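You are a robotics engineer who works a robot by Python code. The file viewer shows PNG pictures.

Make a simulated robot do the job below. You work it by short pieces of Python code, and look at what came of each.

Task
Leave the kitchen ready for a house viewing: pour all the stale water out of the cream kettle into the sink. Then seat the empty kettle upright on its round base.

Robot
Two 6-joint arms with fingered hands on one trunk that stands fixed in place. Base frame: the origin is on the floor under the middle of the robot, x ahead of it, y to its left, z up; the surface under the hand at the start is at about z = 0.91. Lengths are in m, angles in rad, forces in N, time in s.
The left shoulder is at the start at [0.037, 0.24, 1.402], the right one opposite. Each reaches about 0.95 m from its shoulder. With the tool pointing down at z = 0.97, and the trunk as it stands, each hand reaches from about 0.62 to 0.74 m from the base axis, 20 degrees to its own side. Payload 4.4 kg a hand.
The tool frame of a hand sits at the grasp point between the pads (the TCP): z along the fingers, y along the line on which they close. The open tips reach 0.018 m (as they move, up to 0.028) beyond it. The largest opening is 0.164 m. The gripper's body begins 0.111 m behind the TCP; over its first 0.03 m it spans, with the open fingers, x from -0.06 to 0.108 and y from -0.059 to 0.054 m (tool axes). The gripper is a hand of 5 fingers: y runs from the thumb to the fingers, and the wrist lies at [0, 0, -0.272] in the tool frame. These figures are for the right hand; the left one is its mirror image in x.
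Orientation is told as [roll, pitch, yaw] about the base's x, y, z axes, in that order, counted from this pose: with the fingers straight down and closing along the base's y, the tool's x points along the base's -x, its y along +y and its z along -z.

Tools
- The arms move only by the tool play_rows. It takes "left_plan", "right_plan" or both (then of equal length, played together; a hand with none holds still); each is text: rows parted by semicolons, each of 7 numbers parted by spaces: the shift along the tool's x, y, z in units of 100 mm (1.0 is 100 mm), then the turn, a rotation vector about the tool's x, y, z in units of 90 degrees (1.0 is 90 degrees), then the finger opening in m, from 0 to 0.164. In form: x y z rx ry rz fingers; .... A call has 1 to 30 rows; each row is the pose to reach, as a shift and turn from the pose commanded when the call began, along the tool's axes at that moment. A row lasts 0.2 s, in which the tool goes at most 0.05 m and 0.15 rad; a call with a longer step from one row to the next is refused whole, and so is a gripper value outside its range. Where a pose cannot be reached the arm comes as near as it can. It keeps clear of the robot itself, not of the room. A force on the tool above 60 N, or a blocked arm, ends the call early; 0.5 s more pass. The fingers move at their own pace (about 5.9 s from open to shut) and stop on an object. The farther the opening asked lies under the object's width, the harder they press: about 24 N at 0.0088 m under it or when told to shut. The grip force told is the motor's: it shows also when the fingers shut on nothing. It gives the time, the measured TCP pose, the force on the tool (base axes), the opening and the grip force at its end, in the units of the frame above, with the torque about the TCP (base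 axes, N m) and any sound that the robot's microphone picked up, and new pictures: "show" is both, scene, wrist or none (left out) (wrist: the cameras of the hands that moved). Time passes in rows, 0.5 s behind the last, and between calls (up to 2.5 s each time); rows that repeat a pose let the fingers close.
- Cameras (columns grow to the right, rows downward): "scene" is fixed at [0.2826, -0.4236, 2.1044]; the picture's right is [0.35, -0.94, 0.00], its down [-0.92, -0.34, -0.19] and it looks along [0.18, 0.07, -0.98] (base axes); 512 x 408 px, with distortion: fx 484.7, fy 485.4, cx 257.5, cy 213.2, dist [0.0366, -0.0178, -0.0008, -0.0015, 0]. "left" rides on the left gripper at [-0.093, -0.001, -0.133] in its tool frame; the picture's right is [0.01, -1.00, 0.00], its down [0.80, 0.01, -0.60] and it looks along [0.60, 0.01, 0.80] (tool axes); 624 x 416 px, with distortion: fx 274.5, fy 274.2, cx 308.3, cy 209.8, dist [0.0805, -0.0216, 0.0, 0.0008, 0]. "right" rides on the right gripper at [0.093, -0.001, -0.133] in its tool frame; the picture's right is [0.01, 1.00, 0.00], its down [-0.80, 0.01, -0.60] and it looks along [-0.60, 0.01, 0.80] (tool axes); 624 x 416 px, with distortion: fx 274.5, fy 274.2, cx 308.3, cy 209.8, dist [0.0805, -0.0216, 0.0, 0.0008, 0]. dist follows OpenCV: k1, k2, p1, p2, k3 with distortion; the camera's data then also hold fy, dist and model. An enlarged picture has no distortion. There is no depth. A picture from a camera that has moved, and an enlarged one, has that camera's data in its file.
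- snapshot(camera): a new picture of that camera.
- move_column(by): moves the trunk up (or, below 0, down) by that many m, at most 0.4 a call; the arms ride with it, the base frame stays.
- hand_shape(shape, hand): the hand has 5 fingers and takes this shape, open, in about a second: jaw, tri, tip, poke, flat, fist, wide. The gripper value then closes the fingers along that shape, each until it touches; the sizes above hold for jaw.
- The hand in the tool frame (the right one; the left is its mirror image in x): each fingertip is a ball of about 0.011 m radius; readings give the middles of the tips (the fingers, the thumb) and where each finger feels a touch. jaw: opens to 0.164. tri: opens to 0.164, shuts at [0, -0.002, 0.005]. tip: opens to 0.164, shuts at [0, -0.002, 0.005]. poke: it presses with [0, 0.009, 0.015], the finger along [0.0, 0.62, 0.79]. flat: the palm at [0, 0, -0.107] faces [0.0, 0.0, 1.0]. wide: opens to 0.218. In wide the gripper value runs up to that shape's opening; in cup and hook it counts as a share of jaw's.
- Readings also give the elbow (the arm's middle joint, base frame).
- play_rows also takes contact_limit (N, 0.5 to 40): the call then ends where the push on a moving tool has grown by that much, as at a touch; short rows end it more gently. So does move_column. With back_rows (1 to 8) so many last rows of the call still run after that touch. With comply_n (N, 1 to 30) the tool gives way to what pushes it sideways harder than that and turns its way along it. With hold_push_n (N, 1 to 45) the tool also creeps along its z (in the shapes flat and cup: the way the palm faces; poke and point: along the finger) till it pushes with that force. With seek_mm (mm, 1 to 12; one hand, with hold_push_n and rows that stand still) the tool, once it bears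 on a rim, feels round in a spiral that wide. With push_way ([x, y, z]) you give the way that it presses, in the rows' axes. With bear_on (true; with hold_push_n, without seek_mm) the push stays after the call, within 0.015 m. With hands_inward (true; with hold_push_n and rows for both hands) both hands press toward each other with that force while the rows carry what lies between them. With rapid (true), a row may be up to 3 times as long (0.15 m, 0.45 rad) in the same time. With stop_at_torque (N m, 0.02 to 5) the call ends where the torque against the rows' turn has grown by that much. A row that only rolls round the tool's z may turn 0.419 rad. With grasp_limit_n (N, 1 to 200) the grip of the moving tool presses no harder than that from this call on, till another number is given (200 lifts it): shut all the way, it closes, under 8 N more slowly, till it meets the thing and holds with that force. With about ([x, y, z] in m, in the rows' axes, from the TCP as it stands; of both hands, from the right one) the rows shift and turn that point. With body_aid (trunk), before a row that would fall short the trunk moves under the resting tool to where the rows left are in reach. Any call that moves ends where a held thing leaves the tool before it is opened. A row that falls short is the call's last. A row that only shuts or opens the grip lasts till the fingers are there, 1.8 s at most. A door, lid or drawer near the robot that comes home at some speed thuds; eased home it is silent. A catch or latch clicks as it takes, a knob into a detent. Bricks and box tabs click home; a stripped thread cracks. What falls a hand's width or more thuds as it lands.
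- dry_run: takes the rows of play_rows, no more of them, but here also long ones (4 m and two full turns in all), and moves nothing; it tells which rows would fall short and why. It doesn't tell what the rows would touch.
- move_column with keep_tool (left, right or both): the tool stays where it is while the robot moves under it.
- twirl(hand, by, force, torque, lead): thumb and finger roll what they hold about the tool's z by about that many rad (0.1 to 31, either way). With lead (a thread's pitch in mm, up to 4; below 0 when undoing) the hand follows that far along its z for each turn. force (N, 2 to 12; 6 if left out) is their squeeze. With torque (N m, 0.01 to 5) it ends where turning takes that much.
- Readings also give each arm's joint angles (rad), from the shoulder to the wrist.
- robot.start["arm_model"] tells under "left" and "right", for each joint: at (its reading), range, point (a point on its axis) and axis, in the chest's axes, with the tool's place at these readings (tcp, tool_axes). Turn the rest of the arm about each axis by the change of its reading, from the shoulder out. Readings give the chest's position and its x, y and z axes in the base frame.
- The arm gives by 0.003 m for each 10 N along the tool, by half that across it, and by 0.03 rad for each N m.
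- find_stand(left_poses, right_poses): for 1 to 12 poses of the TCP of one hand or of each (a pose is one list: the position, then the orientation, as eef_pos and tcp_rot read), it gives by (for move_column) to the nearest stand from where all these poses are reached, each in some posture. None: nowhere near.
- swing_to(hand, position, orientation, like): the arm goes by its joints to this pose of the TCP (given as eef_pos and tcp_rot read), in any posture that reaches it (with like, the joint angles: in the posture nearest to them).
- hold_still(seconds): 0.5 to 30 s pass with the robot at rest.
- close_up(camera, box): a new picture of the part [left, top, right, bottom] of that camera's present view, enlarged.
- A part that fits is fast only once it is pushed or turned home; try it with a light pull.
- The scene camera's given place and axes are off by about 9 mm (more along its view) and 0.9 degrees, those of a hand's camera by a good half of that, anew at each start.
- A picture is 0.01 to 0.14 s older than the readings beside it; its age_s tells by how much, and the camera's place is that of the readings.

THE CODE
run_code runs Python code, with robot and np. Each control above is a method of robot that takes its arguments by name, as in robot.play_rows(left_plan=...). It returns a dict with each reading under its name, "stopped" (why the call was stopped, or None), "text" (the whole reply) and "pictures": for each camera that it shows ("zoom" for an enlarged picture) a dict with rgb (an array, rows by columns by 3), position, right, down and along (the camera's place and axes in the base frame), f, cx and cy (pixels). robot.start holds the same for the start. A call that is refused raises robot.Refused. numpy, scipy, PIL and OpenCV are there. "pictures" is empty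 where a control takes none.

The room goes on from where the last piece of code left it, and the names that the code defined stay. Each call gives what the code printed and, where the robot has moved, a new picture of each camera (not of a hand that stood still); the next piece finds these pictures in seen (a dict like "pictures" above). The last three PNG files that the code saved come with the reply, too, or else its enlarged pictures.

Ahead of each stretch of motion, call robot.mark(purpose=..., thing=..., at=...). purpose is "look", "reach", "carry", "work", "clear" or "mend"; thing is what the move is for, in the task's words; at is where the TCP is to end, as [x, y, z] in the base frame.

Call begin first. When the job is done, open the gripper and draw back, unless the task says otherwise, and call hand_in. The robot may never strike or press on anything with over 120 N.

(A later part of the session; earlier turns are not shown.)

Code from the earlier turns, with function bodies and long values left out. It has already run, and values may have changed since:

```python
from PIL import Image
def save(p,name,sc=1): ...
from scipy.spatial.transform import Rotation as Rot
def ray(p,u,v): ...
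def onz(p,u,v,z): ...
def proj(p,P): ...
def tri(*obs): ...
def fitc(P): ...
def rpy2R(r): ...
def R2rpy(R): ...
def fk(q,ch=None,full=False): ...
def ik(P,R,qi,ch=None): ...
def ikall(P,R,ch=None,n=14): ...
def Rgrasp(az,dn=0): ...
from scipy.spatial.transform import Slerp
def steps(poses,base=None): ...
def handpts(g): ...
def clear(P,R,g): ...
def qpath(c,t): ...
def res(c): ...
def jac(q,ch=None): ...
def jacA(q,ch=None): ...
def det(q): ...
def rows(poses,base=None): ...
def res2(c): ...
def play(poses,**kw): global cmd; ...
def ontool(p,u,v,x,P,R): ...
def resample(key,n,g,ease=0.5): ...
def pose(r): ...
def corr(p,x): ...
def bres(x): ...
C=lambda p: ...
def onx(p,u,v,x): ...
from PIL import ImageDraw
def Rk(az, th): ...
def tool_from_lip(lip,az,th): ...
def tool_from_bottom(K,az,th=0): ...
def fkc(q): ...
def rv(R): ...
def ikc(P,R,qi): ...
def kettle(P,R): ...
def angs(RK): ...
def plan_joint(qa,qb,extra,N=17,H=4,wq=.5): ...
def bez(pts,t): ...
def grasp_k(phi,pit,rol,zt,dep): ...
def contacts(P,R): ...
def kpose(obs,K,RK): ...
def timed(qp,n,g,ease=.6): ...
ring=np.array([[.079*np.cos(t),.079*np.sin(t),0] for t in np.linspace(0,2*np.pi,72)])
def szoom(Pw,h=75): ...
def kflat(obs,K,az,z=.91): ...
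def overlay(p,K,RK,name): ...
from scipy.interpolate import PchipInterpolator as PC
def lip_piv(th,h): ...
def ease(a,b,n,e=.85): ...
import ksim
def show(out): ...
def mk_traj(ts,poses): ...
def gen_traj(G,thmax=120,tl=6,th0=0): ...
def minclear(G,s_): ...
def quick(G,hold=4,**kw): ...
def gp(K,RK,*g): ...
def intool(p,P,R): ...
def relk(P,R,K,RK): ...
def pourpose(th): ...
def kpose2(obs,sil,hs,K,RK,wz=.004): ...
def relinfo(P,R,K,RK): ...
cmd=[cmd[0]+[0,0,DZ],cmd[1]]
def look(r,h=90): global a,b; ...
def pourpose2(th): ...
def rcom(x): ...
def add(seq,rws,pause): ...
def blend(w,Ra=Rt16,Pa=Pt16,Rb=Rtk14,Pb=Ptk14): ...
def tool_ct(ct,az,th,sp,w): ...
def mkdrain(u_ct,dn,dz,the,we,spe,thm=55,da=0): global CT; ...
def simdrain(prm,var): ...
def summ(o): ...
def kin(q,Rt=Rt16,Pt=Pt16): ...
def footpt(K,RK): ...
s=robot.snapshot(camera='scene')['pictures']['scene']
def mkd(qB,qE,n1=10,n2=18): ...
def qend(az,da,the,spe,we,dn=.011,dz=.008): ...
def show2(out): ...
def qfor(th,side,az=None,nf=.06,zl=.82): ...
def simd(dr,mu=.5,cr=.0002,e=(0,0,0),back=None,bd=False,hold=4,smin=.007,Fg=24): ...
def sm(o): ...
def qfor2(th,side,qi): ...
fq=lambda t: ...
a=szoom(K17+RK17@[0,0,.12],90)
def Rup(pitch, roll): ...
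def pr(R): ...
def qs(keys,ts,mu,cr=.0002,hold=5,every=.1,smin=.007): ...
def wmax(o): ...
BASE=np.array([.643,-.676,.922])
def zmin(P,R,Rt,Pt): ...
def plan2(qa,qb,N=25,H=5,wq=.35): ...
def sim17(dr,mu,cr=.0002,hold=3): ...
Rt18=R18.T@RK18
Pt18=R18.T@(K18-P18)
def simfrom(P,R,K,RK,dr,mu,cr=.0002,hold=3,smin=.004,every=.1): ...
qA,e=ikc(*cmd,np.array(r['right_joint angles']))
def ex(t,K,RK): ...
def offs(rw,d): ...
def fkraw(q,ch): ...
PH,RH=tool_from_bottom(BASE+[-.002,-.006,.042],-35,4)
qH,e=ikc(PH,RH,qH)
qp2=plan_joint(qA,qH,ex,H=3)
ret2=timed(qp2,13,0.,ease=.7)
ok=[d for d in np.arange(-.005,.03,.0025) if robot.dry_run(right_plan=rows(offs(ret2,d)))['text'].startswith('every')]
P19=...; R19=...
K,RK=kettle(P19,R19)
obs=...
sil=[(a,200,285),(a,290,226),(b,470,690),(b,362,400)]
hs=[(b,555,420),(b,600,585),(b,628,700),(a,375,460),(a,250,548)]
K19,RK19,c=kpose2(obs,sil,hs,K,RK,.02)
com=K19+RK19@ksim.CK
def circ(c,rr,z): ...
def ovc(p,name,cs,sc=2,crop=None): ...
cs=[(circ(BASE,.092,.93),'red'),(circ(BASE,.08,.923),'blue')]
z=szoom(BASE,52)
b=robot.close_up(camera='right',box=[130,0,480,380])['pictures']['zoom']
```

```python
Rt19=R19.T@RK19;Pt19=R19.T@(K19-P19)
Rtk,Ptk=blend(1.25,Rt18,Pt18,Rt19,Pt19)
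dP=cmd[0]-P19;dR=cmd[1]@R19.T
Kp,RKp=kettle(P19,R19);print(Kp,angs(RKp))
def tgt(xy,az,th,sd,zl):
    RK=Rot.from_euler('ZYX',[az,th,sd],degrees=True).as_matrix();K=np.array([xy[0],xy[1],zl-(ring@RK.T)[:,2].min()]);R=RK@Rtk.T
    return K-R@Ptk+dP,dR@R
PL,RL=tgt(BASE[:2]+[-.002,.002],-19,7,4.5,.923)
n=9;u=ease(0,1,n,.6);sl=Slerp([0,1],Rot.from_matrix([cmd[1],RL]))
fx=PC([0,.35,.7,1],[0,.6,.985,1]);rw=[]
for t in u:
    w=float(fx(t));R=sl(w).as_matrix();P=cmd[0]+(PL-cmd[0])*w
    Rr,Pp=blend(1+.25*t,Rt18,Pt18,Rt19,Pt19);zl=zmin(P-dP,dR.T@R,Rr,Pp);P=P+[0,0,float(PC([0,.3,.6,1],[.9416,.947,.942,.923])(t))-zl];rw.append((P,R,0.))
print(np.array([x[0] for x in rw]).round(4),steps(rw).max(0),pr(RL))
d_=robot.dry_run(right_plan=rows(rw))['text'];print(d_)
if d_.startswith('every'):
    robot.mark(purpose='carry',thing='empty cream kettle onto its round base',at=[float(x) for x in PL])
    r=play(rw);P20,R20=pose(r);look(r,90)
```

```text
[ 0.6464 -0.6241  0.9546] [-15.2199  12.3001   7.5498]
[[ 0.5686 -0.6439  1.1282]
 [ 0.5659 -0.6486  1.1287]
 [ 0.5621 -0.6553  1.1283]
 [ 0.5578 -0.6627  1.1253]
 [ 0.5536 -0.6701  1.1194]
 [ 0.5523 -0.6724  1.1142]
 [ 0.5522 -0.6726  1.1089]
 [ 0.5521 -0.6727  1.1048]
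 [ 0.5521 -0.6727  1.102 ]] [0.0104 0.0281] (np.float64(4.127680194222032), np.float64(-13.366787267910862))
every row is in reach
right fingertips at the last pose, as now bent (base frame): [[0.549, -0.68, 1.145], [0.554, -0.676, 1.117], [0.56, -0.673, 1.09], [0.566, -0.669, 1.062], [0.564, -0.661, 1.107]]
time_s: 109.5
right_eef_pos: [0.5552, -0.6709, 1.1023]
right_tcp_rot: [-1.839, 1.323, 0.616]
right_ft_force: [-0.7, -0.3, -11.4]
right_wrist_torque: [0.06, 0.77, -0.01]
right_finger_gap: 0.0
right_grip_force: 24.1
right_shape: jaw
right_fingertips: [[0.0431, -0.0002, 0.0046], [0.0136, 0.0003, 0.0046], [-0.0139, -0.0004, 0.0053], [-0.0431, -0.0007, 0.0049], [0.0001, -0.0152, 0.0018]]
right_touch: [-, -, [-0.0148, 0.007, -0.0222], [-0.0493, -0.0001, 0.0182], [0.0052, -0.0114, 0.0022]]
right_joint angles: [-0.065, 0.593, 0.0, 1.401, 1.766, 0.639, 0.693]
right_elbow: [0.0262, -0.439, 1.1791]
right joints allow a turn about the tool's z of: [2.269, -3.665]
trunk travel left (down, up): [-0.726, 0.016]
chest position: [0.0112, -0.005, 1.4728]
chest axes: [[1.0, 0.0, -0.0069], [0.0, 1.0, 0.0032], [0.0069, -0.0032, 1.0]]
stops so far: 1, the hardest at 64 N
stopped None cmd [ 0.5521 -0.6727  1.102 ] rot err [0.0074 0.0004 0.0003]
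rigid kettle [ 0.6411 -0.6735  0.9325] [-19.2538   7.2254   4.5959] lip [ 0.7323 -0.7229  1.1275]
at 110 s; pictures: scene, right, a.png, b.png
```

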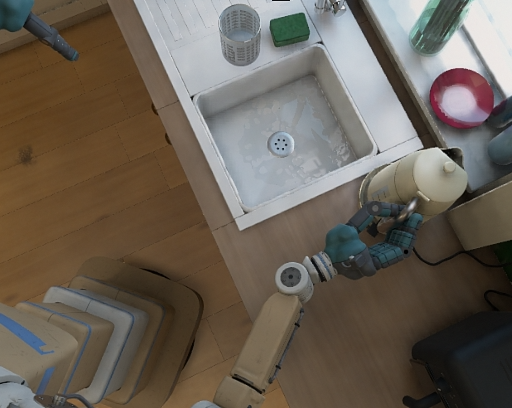

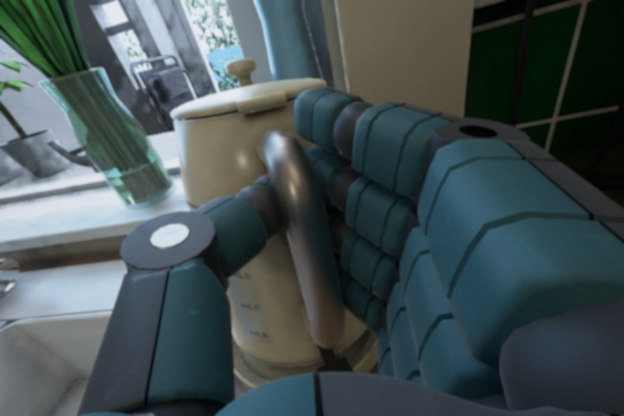

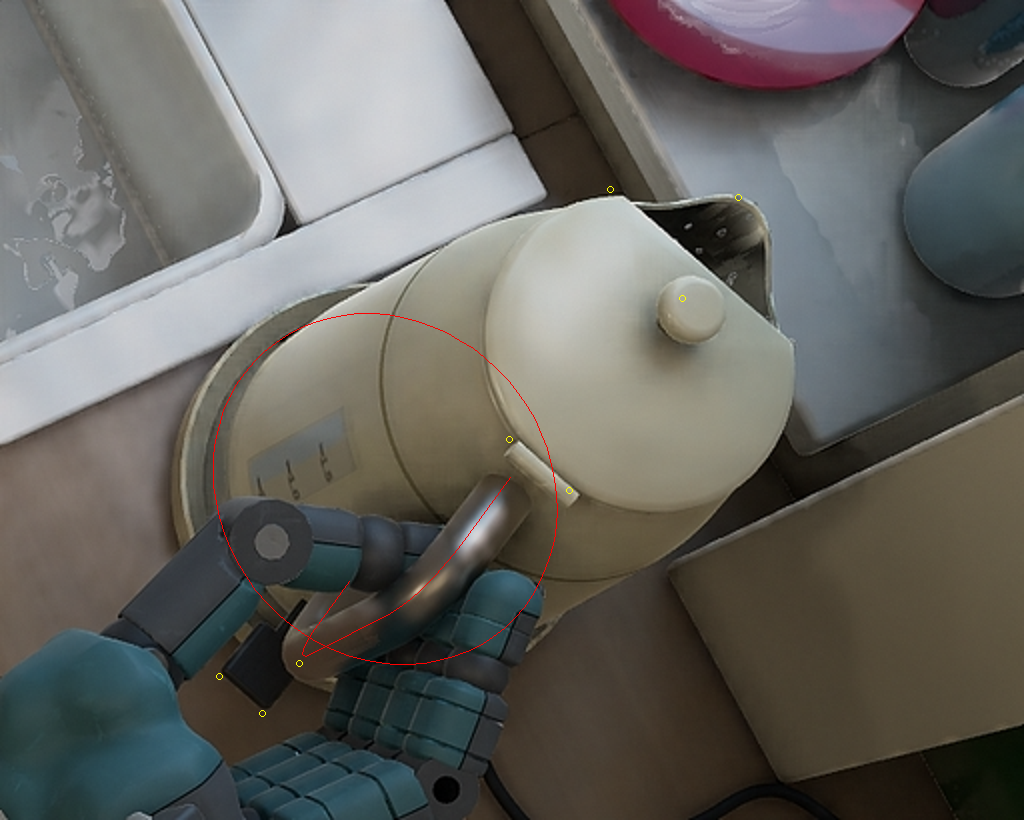

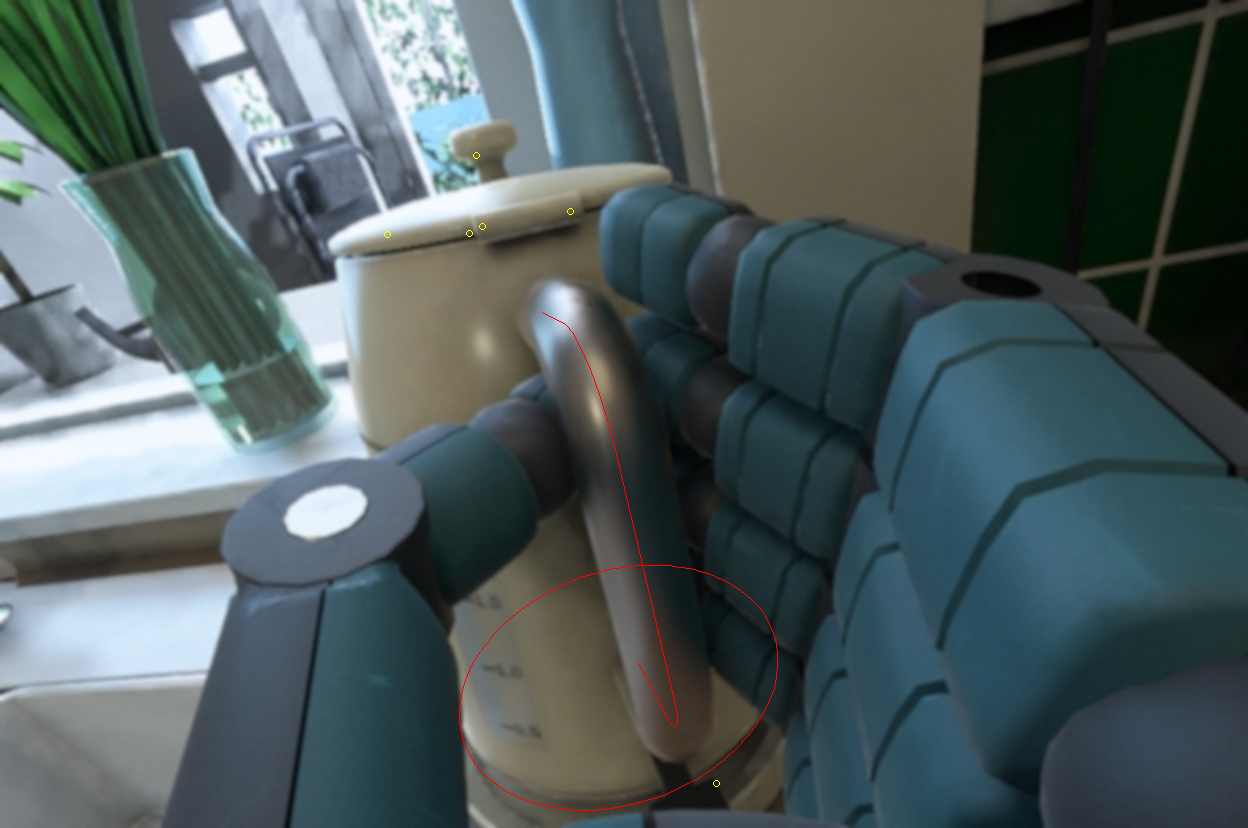

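```python
K,RK=kettle(P20,R20)
obs=[('hinge2',a,511,449),('hinge',a,574,501),('knob',a,692,310),('lidc',a,622,197),('spout',a,754,204),('hinge2',b,473,227),('hinge',b,581,206),('knob',b,483,140),('swB',a,223,670),('swA',a,267,708)]
sil=[(a,310,320),(a,370,285),(b,357,400)]
hs=[(b,553,420),(b,600,585),(b,628,700),(a,445,530),(a,335,608)]
K20,RK20,c=kpose2(obs,sil,hs,K,RK,.02);print(K20,angs(RK20),c);relinfo(P20,R20,K20,RK20)
overlay(a,K20,RK20,'a.png');overlay(b,K20,RK20,'b.png')
print('zmin',(K20+ring@RK20.T)[:,2].min(),ring[:2])
z=szoom(BASE,52);ovc(z,'s.png',cs+[(K20+ring@RK20.T,'green')])
```

```text
[ 0.6444 -0.6762  0.935 ] [-20.6298   5.593    5.1271] 55.287431560426896
 0.0 tilt   7.6 side   5.1 | phi -16.7 u_z  10.7 u_y -10.5 bar [-29.   0. -29.] s 0.0 F 0 mw 0.00 
zmin 0.9246206240966017 [[0.079  0.     0.    ]
 [0.0787 0.007  0.    ]]
at 110 s; pictures: a.png, b.png, s.png
```

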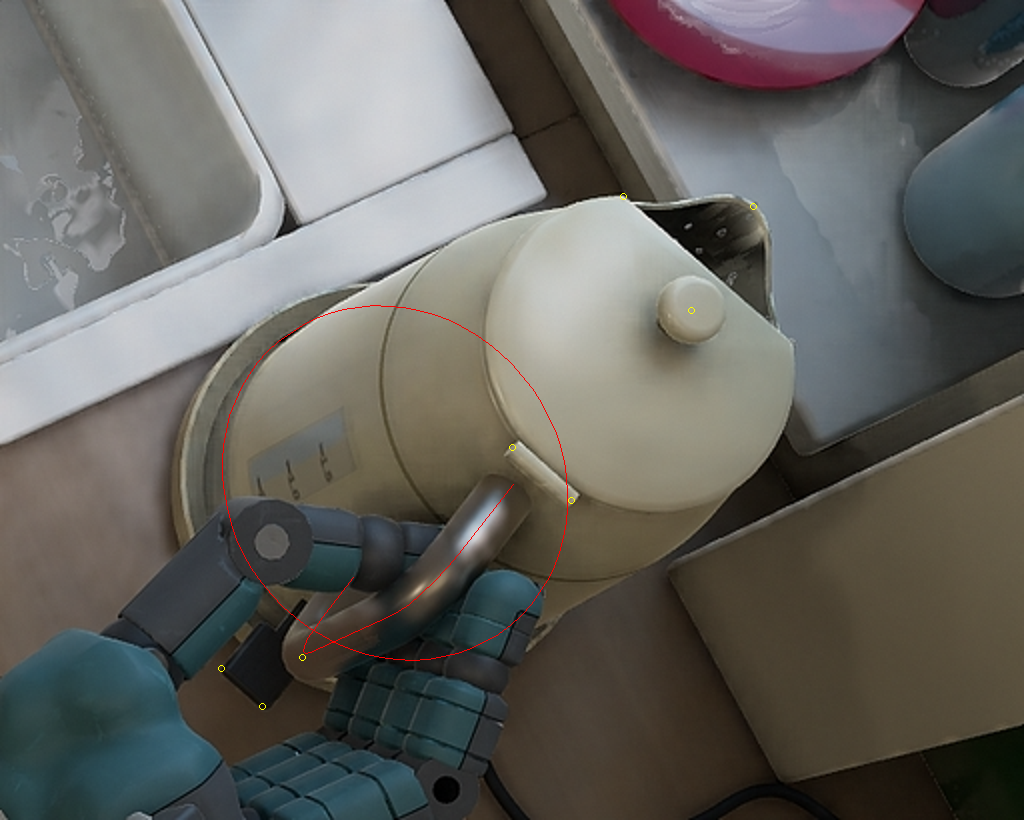

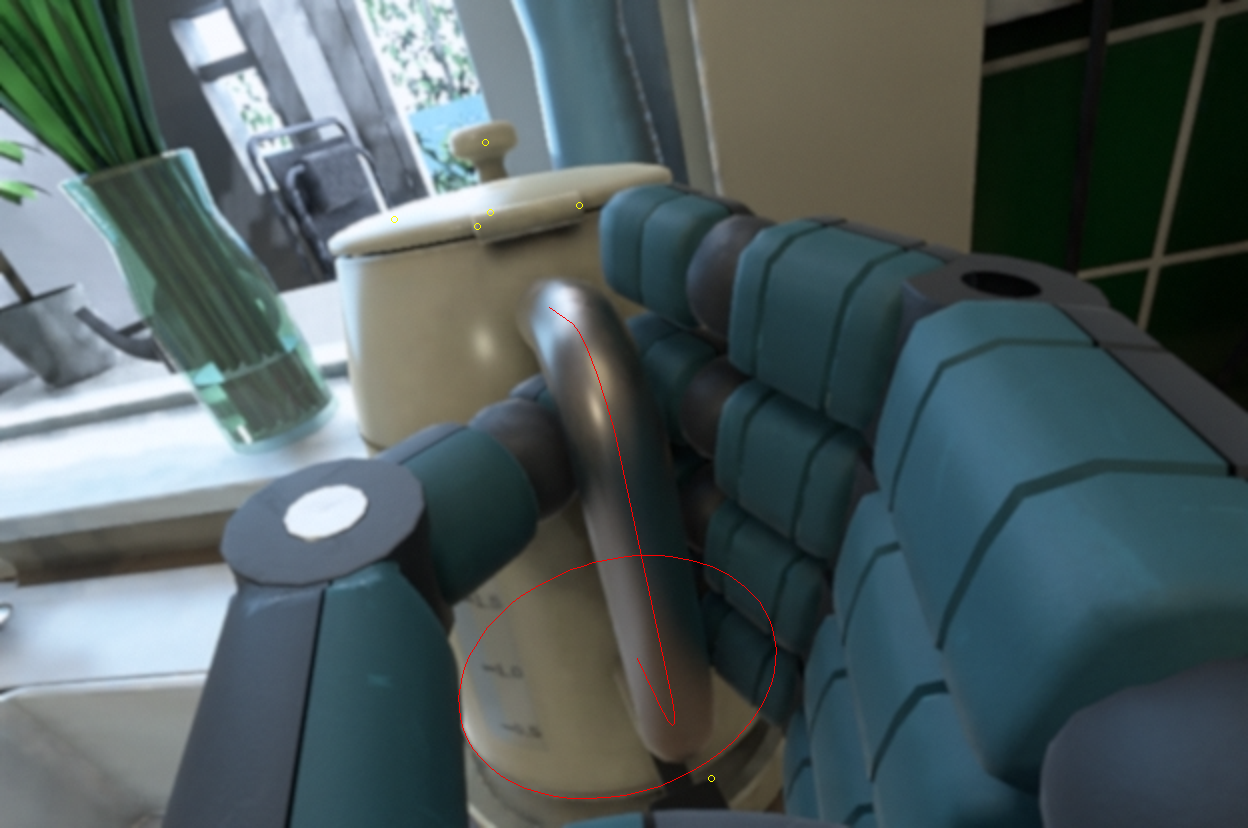

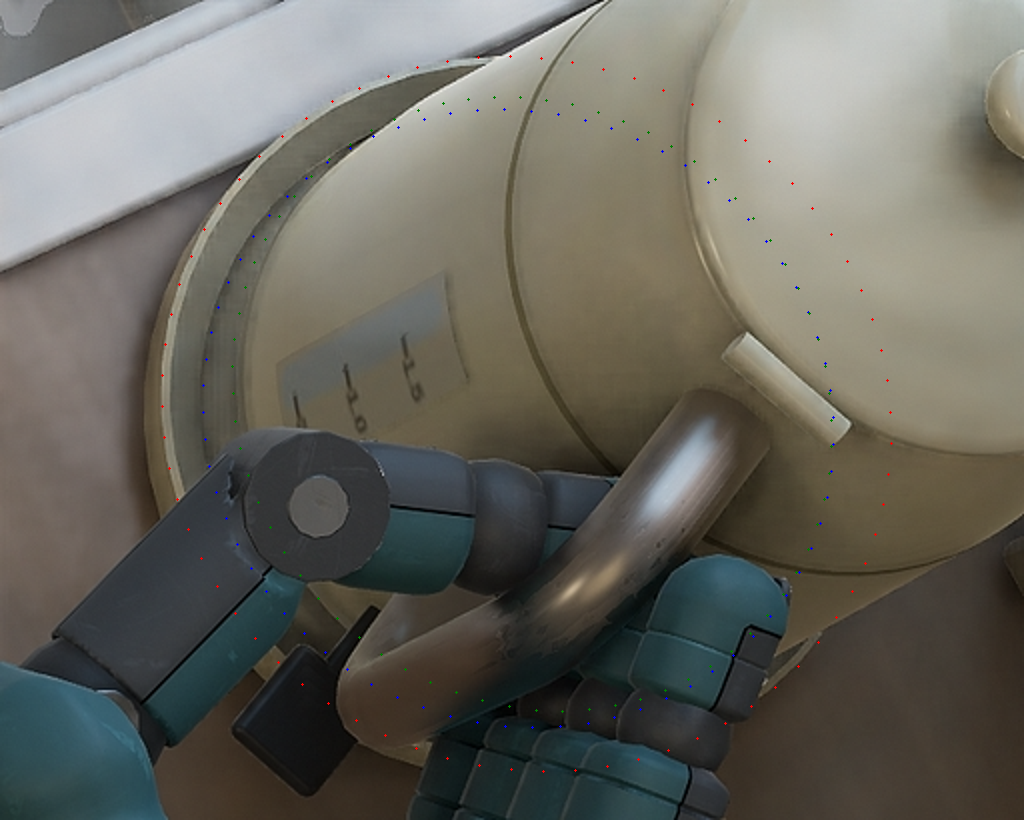

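```python
Rtk=R20.T@RK20;Ptk=R20.T@(K20-P20);dP=cmd[0]-P20;dR=cmd[1]@R20.T
rw=[]
for t in ease(0,1,8,.5):
    w=min(t/.8,1);rw.append((*tgt(K20[:2]+(BASE[:2]-K20[:2])*w,-20.6,5.6*(1-w),5.1*(1-w),.9246+(.916-.9246)*t**1.5),0.))
print(np.array([x[0] for x in rw]).round(4),pr(rw[-1][1]),'block z',(rw[-1][0]+rw[-1][1]@[-.108,0,-.133])[2],'wrist',rw[-1][0]+rw[-1][1]@[0,0,-.272])
d_=robot.dry_run(right_plan=rows(rw))['text'];print(d_)
if d_.startswith('every'):
    robot.mark(purpose='carry',thing='empty cream kettle onto its round base',at=[float(x) for x in rw[-1][0]])
    r=play(rw+[rw[-1]]*2,contact_limit=16);P21,R21=pose(r);look(r,90)
    z=szoom(BASE,52);ovc(z,'s.png',cs)
```

```text
[[ 0.5512 -0.6711  1.1004]
 [ 0.5497 -0.6686  1.0979]
 [ 0.5476 -0.6651  1.0937]
 [ 0.545  -0.6608  1.0882]
 [ 0.5425 -0.6564  1.0822]
 [ 0.5409 -0.6536  1.0777]
 [ 0.5409 -0.6536  1.0765]
 [ 0.5409 -0.6536  1.0756]] (np.float64(11.133693683259745), np.float64(-10.135396071620747)) block z 0.946001615271523 wrist [ 0.3336 -0.4853  1.0239]
every row is in reach
right fingertips at the last pose, as now bent (base frame): [[0.535, -0.656, 1.119], [0.543, -0.656, 1.091], [0.55, -0.655, 1.064], [0.558, -0.654, 1.036], [0.553, -0.642, 1.08]]
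time_s: 111.9
right_eef_pos: [0.5435, -0.6539, 1.0838]
right_tcp_rot: [-2.4, 1.289, 0.077]
right_ft_force: [-2.5, -3.2, 3.4]
right_mean force: [-2.43, -2.37, 3.54]
right_wrist_torque: [0.06, 0.5, -0.08]
right_finger_gap: 0.0
right_grip_force: 23.8
right_shape: jaw
right_fingertips: [[0.043, 0.0012, 0.0045], [0.0137, 0.0004, 0.0049], [-0.0137, 0.0012, 0.0053], [-0.0431, -0.0007, 0.0049], [0.0001, -0.0152, 0.0018]]
right_touch: [-, -, [-0.0162, 0.0076, -0.0221], [-0.0493, 0.0025, 0.0177], [0.004, -0.0163, -0.0204]]
right_joint angles: [-0.03, 0.503, 0.0, 1.222, 1.312, 0.735, 1.019]
right_elbow: [0.0385, -0.4134, 1.1648]
right joints allow a turn about the tool's z of: [1.92, -4.014]
trunk travel left (down, up): [-0.726, 0.016]
chest position: [0.0087, -0.0033, 1.473]
chest axes: [[1.0, -0.0001, -0.0051], [0.0001, 1.0, 0.0019], [0.0051, -0.0019, 1.0]]
stops so far: 1, the hardest at 64 N
stopped None cmd [ 0.5409 -0.6536  1.0756] rot err [ 0.0002 -0.0198 -0.0001]
rigid kettle [ 0.6457 -0.6793  0.9261] [-20.6251  -1.2313   0.0219] lip [ 0.7136 -0.7049  1.1347]
at 112 s; pictures: scene, right, a.png, b.png, s.png
```

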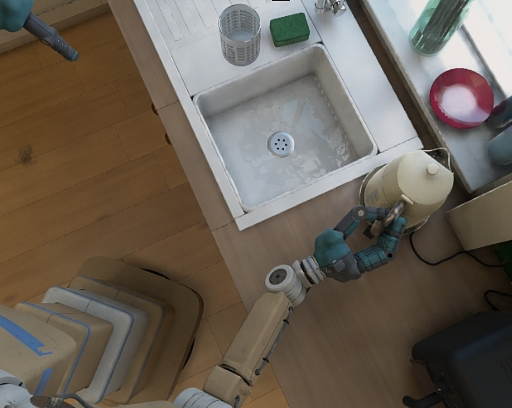

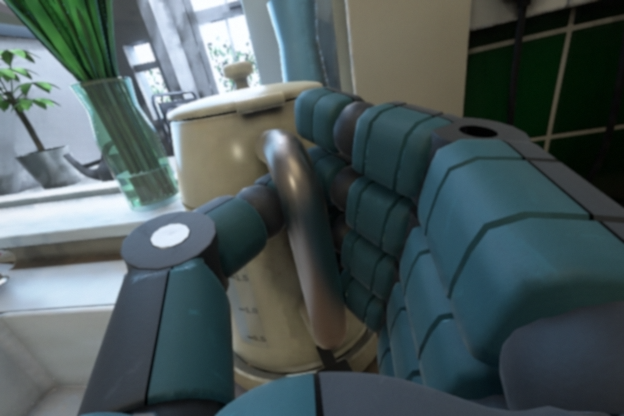

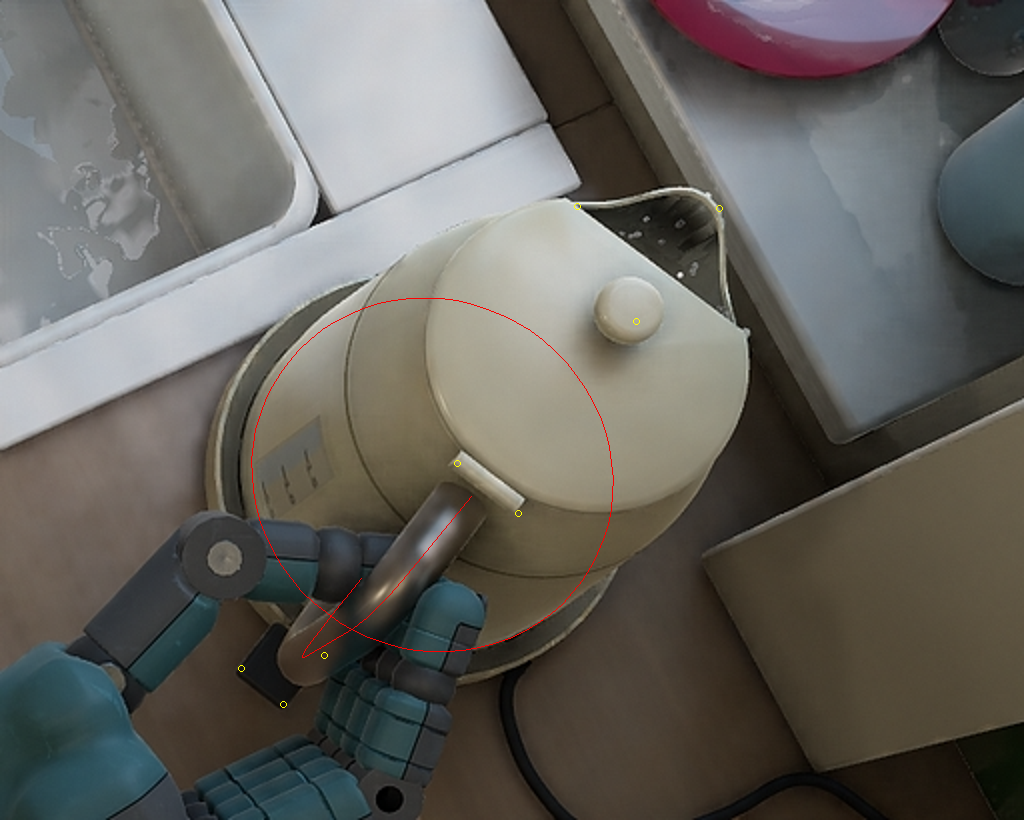

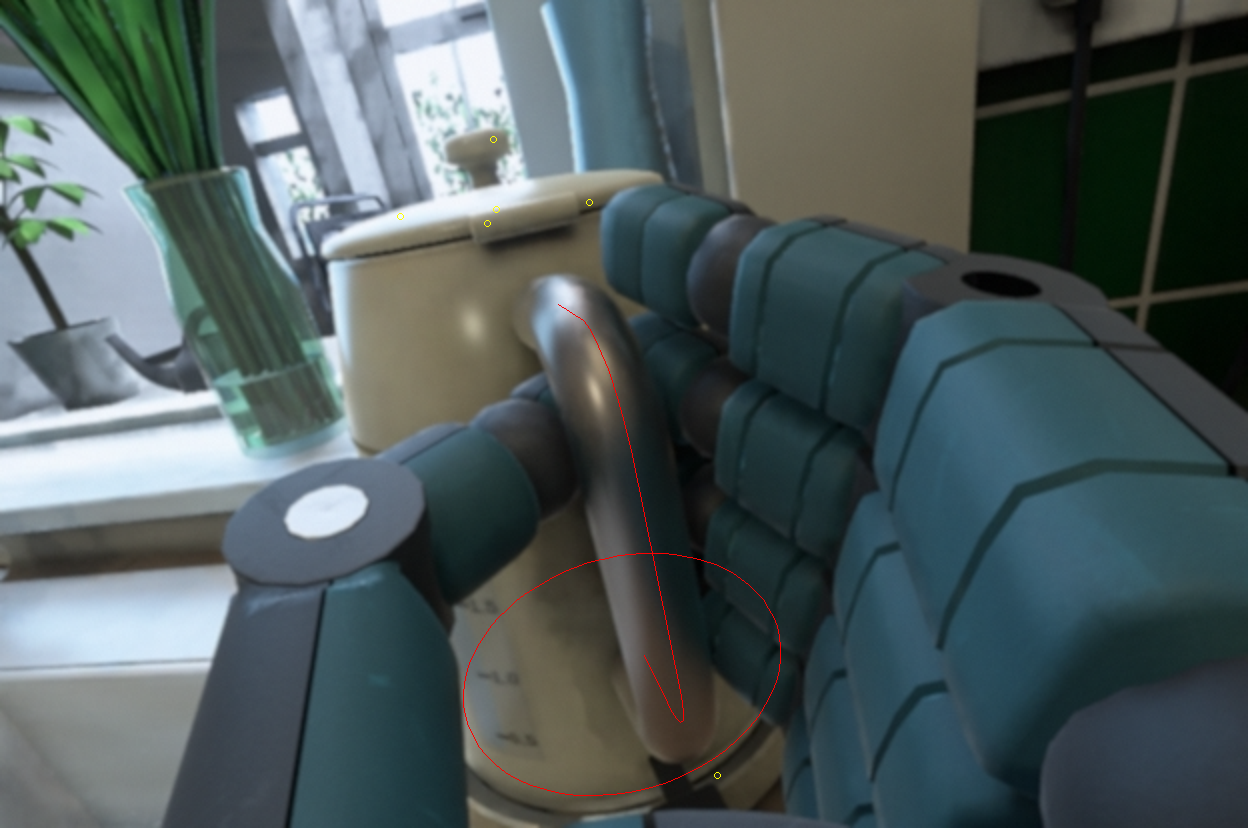

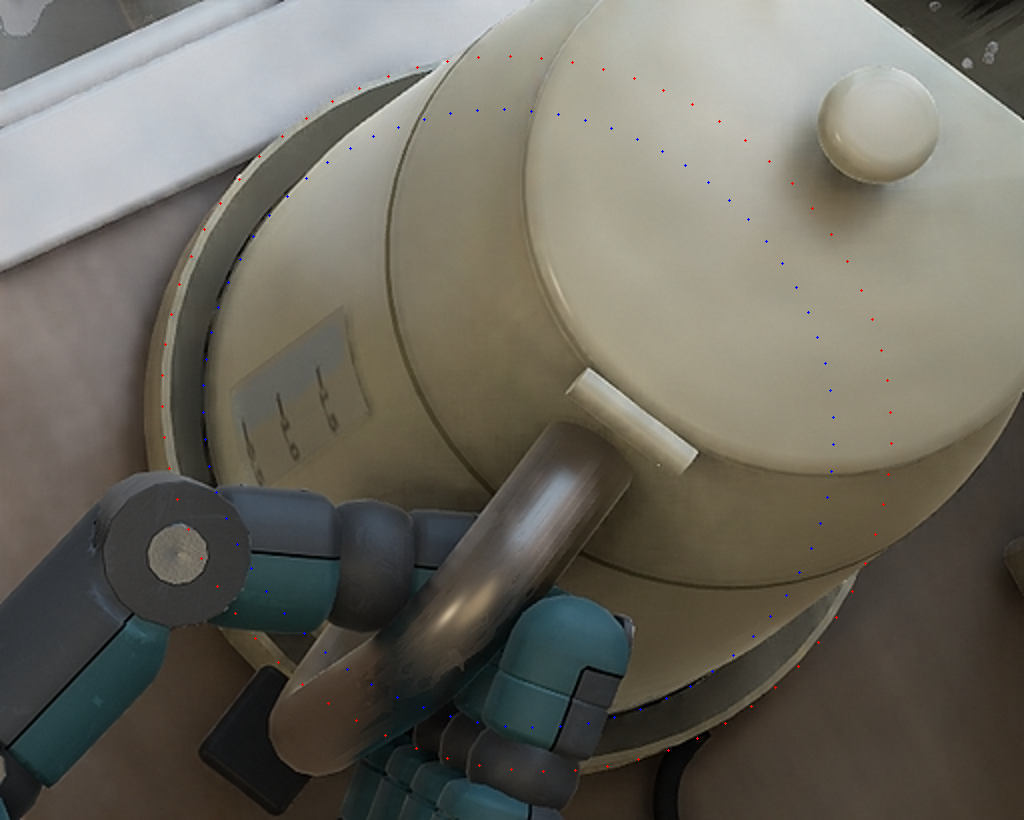

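```python
K,RK=kettle(P21,R21)
obs=[('hinge2',a,456,458),('hinge',a,521,506),('knob',a,629,310),('lidc',a,567,199),('spout',a,707,194),('hinge2',b,471,227),('hinge',b,577,206),('knob',b,479,147),('swB',a,237,671),('swA',a,282,708)]
sil=[(a,330,310),(b,348,400)]
hs=[(b,551,400),(b,600,585),(b,628,700),(a,395,545)]
K21,RK21,c=kpose2(obs,sil,hs,K,RK,.02);print(K21,angs(RK21),c);relinfo(P21,R21,K21,RK21)
def clear_(P,R,gap):
    HP,HR=ksim.hand(.012+gap/2);Q=(P-K21+HP@R.T)@RK21
    W=Q[:,:,None,:]-ksim.A;u=np.clip((W*ksim.D).sum(-1)/ksim.DD,0,1);d=np.linalg.norm(W-u[...,None]*ksim.D,axis=-1)-HR[:,:,None]-.011
    db=np.hypot(Q[...,0],Q[...,1])-HR-np.interp(Q[...,2],[0,.145,.215],[.079,.0715,.058])
    return (1000*np.array([d[:4].min(),d[4].min(),db[:4].min(),db[4].min()])).round(0)
print('finger-handle, thumb-handle, finger-body, thumb-body')
bk=-R21[:,2].copy();bk[2]=0;bk/=np.linalg.norm(bk)
Pn,Rn=cmd[0]+[.001,0,.003],R21
for gap,d in[(0,0),(.01,0),(.025,0),(.025,.004),(.04,.007),(.06,.012),(.06,.025),(.06,.04),(.06,.07)]:
    print(gap,d,clear_(Pn+bk*d,Rn,gap))
```

```text
[ 0.6445 -0.675   0.9247] [-19.0736   0.0731  -0.1508] 12.262314117486413
 0.0 tilt   0.2 side  -0.2 | phi -18.1 u_z  11.8 u_y -11.0 bar [-28.  -0. -29.] s 0.0 F 0 mw 0.00 
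finger-handle, thumb-handle, finger-body, thumb-body
0 0 [ 7. -6. 10. 15.]
0.01 0 [11. -2. 12. 14.]
0.025 0 [16.  3. 16. 13.]
0.025 0.004 [14.  1. 20. 17.]
0.04 0.007 [19.  5. 26. 19.]
0.06 0.012 [24. 12. 36. 23.]
0.06 0.025 [19. 12. 46. 36.]
0.06 0.04 [17. 16. 58. 51.]
0.06 0.07 [29. 36. 83. 81.]
at 112 s; pictures: none, as the robot has not moved
```

```python
Pc,Rc=cmd[0].copy(),cmd[1].copy()
ds=[.002,.005,.009,.016,.028,.046,.068,.090,.110,.124,.132,.135]
rw=[(Pc+bk*d+[0,0,.05*max(0,(d-.028)/.107)**1.3],Rc,.066) for d in ds]
d_=robot.dry_run(right_plan=rows(rw))['text'];print(d_)
if d_.startswith('every'):
    robot.mark(purpose='clear',thing='cream kettle',at=[float(x) for x in rw[-1][0]])
    r=play([(Pc,Rc,.045)])
    if r['right_finger_gap']>.035 and r['stopped'] is None:
        r=play(rw)
    z=szoom(BASE+[0,0,.08],75);Image.fromarray(z['rgb']).resize((1024,820),Image.BICUBIC).save('a.png')
    b=robot.close_up(camera='right',box=[100,0,450,300])['pictures']['zoom'];overlay(b,K21,RK21,'b.png')
```

```text
every row is in reach
right fingertips at the last pose, as now bent (base frame): [[0.43, -0.571, 1.168], [0.437, -0.571, 1.14], [0.445, -0.57, 1.113], [0.453, -0.569, 1.086], [0.448, -0.556, 1.129]]
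time_s: 115.9
right_eef_pos: [0.5444, -0.6537, 1.0852]
right_tcp_rot: [-2.399, 1.289, 0.077]
right_ft_force: [-1.2, 3.8, -0.5]
right_mean force: [0.13, 0.16, -2.51]
right_wrist_torque: [-0.04, 0.0, 0.12]
right_finger_gap: 0.0435
right_grip_force: 0.1
right_shape: jaw
right_fingertips: [[0.0424, 0.0326, 0.0058], [0.014, 0.0335, 0.0063], [-0.0139, 0.0336, 0.0063], [-0.0428, 0.0331, 0.0051], [0.0, -0.0359, 0.0038]]
right_touch: [-, -, -, -, [0.0011, -0.0358, 0.0135]]
right_joint angles: [-0.031, 0.503, 0.0, 1.225, 1.316, 0.735, 1.018]
right_elbow: [0.0379, -0.4114, 1.1644]
right joints allow a turn about the tool's z of: [1.92, -4.014]
trunk travel left (down, up): [-0.726, 0.016]
chest position: [0.0073, -0.0013, 1.4738]
chest axes: [[1.0, 0.0001, -0.0057], [-0.0001, 1.0, 0.0014], [0.0057, -0.0014, 1.0]]
stops so far: 1, the hardest at 64 N
stopped None cmd [ 0.5409 -0.6536  1.0756] rot err [ 0.0004 -0.0198 -0.001 ]
time_s: 118.8
right_eef_pos: [0.4365, -0.5657, 1.1291]
right_tcp_rot: [-2.397, 1.302, 0.08]
right_ft_force: [-0.1, 0.3, -0.2]
right_wrist_torque: [-0.02, -0.04, 0.03]
right_finger_gap: 0.0652
right_grip_force: 0.0
right_shape: jaw
right_fingertips: [[0.0429, 0.0443, 0.0053], [0.0154, 0.0446, 0.0065], [-0.0133, 0.0443, 0.006], [-0.0433, 0.0441, 0.0055], [0.0004, -0.0467, 0.0035]]
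right_joint angles: [-0.382, 0.393, 0.0, 1.778, 1.454, 0.747, 0.686]
right_elbow: [-0.0912, -0.3732, 1.1615]
right joints allow a turn about the tool's z of: [2.269, -3.665]
trunk travel left (down, up): [-0.726, 0.016]
chest position: [0.0079, -0.0016, 1.4733]
chest axes: [[1.0, 0.0, -0.0048], [0.0, 1.0, 0.0013], [0.0048, -0.0013, 1.0]]
stops so far: 1, the hardest at 64 N
stopped None cmd [ 0.4363 -0.5682  1.1256] rot err [-0.     -0.0068  0.    ]
at 119 s; pictures: scene, right, a.png, b.png
```

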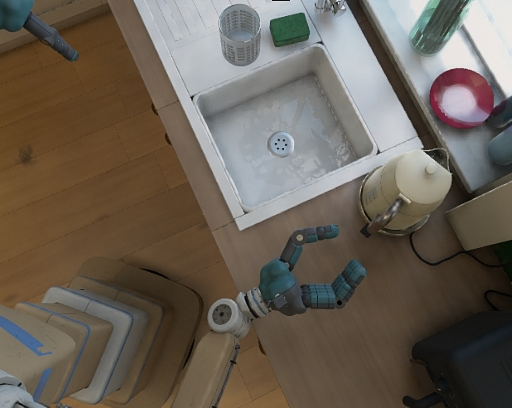

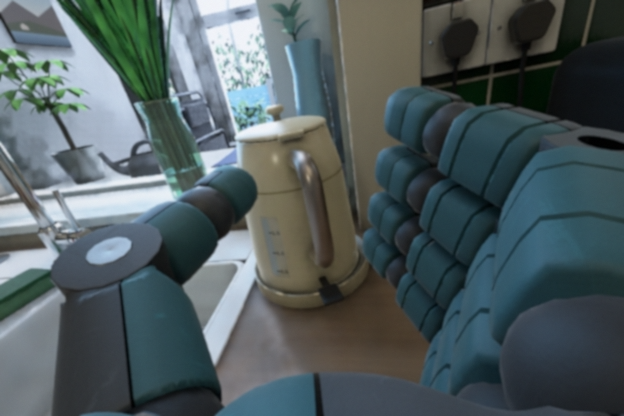

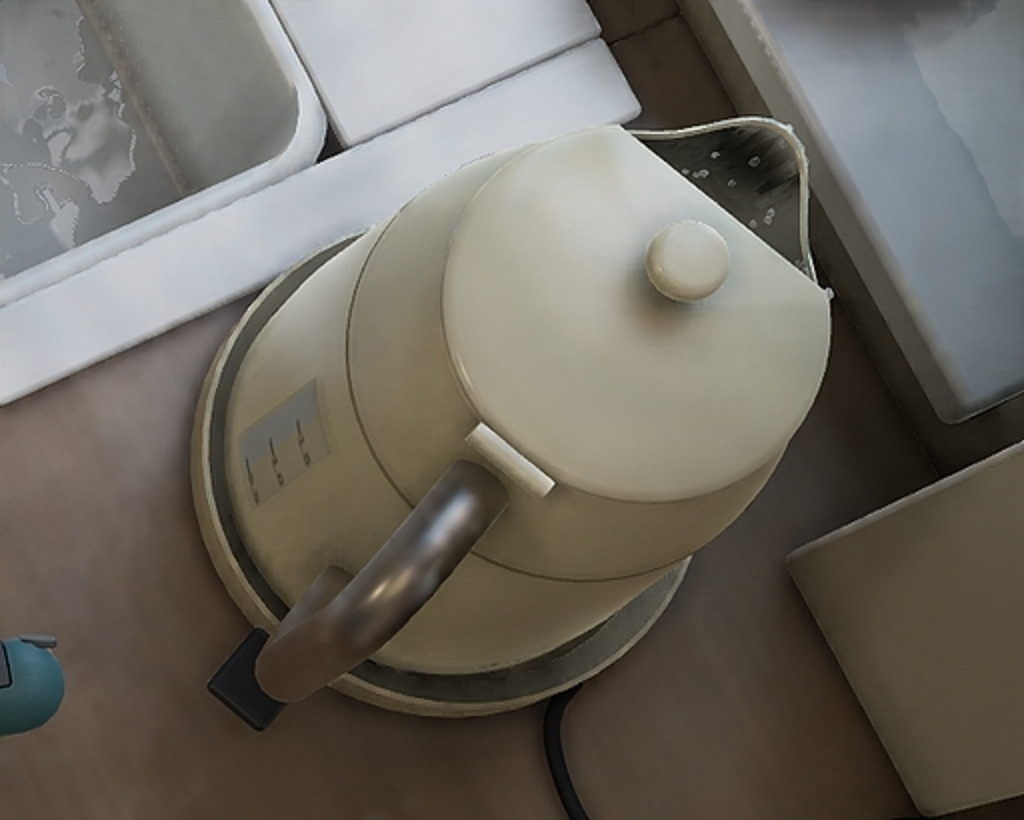

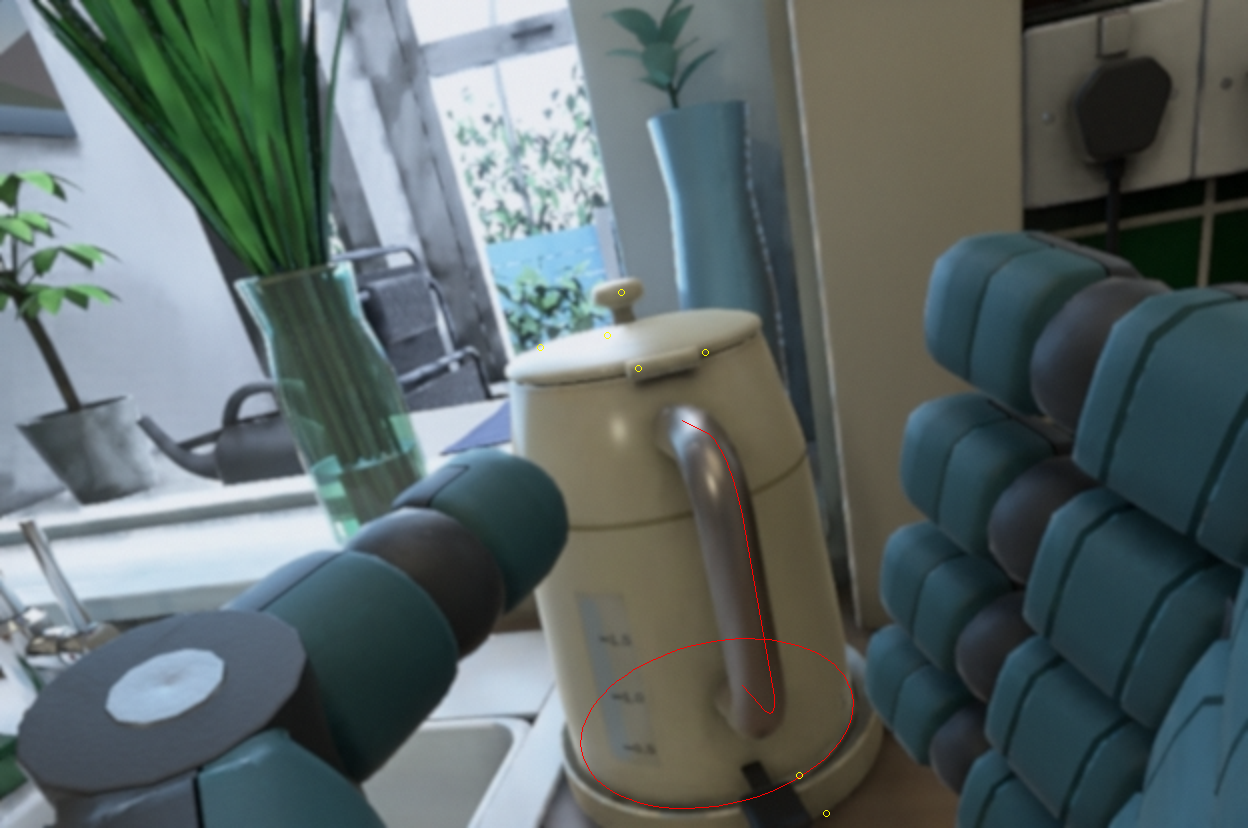

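```python
sf=robot.snapshot(camera='scene')['pictures']['scene']
s0_=robot.start['pictures']['scene']['rgb']
Image.fromarray(np.hstack([s0_,sf['rgb']])).resize((1843,734),Image.BICUBIC).save('s.png')
a=szoom(K21+[0,0,.12],90);overlay(a,K21,RK21,'a.png')
b=robot.close_up(camera='right',box=[235,215,395,335])['pictures']['zoom'];overlay(b,K21,RK21,'b.png')
```

```text
at 119 s; pictures: s.png, a.png, b.png
```

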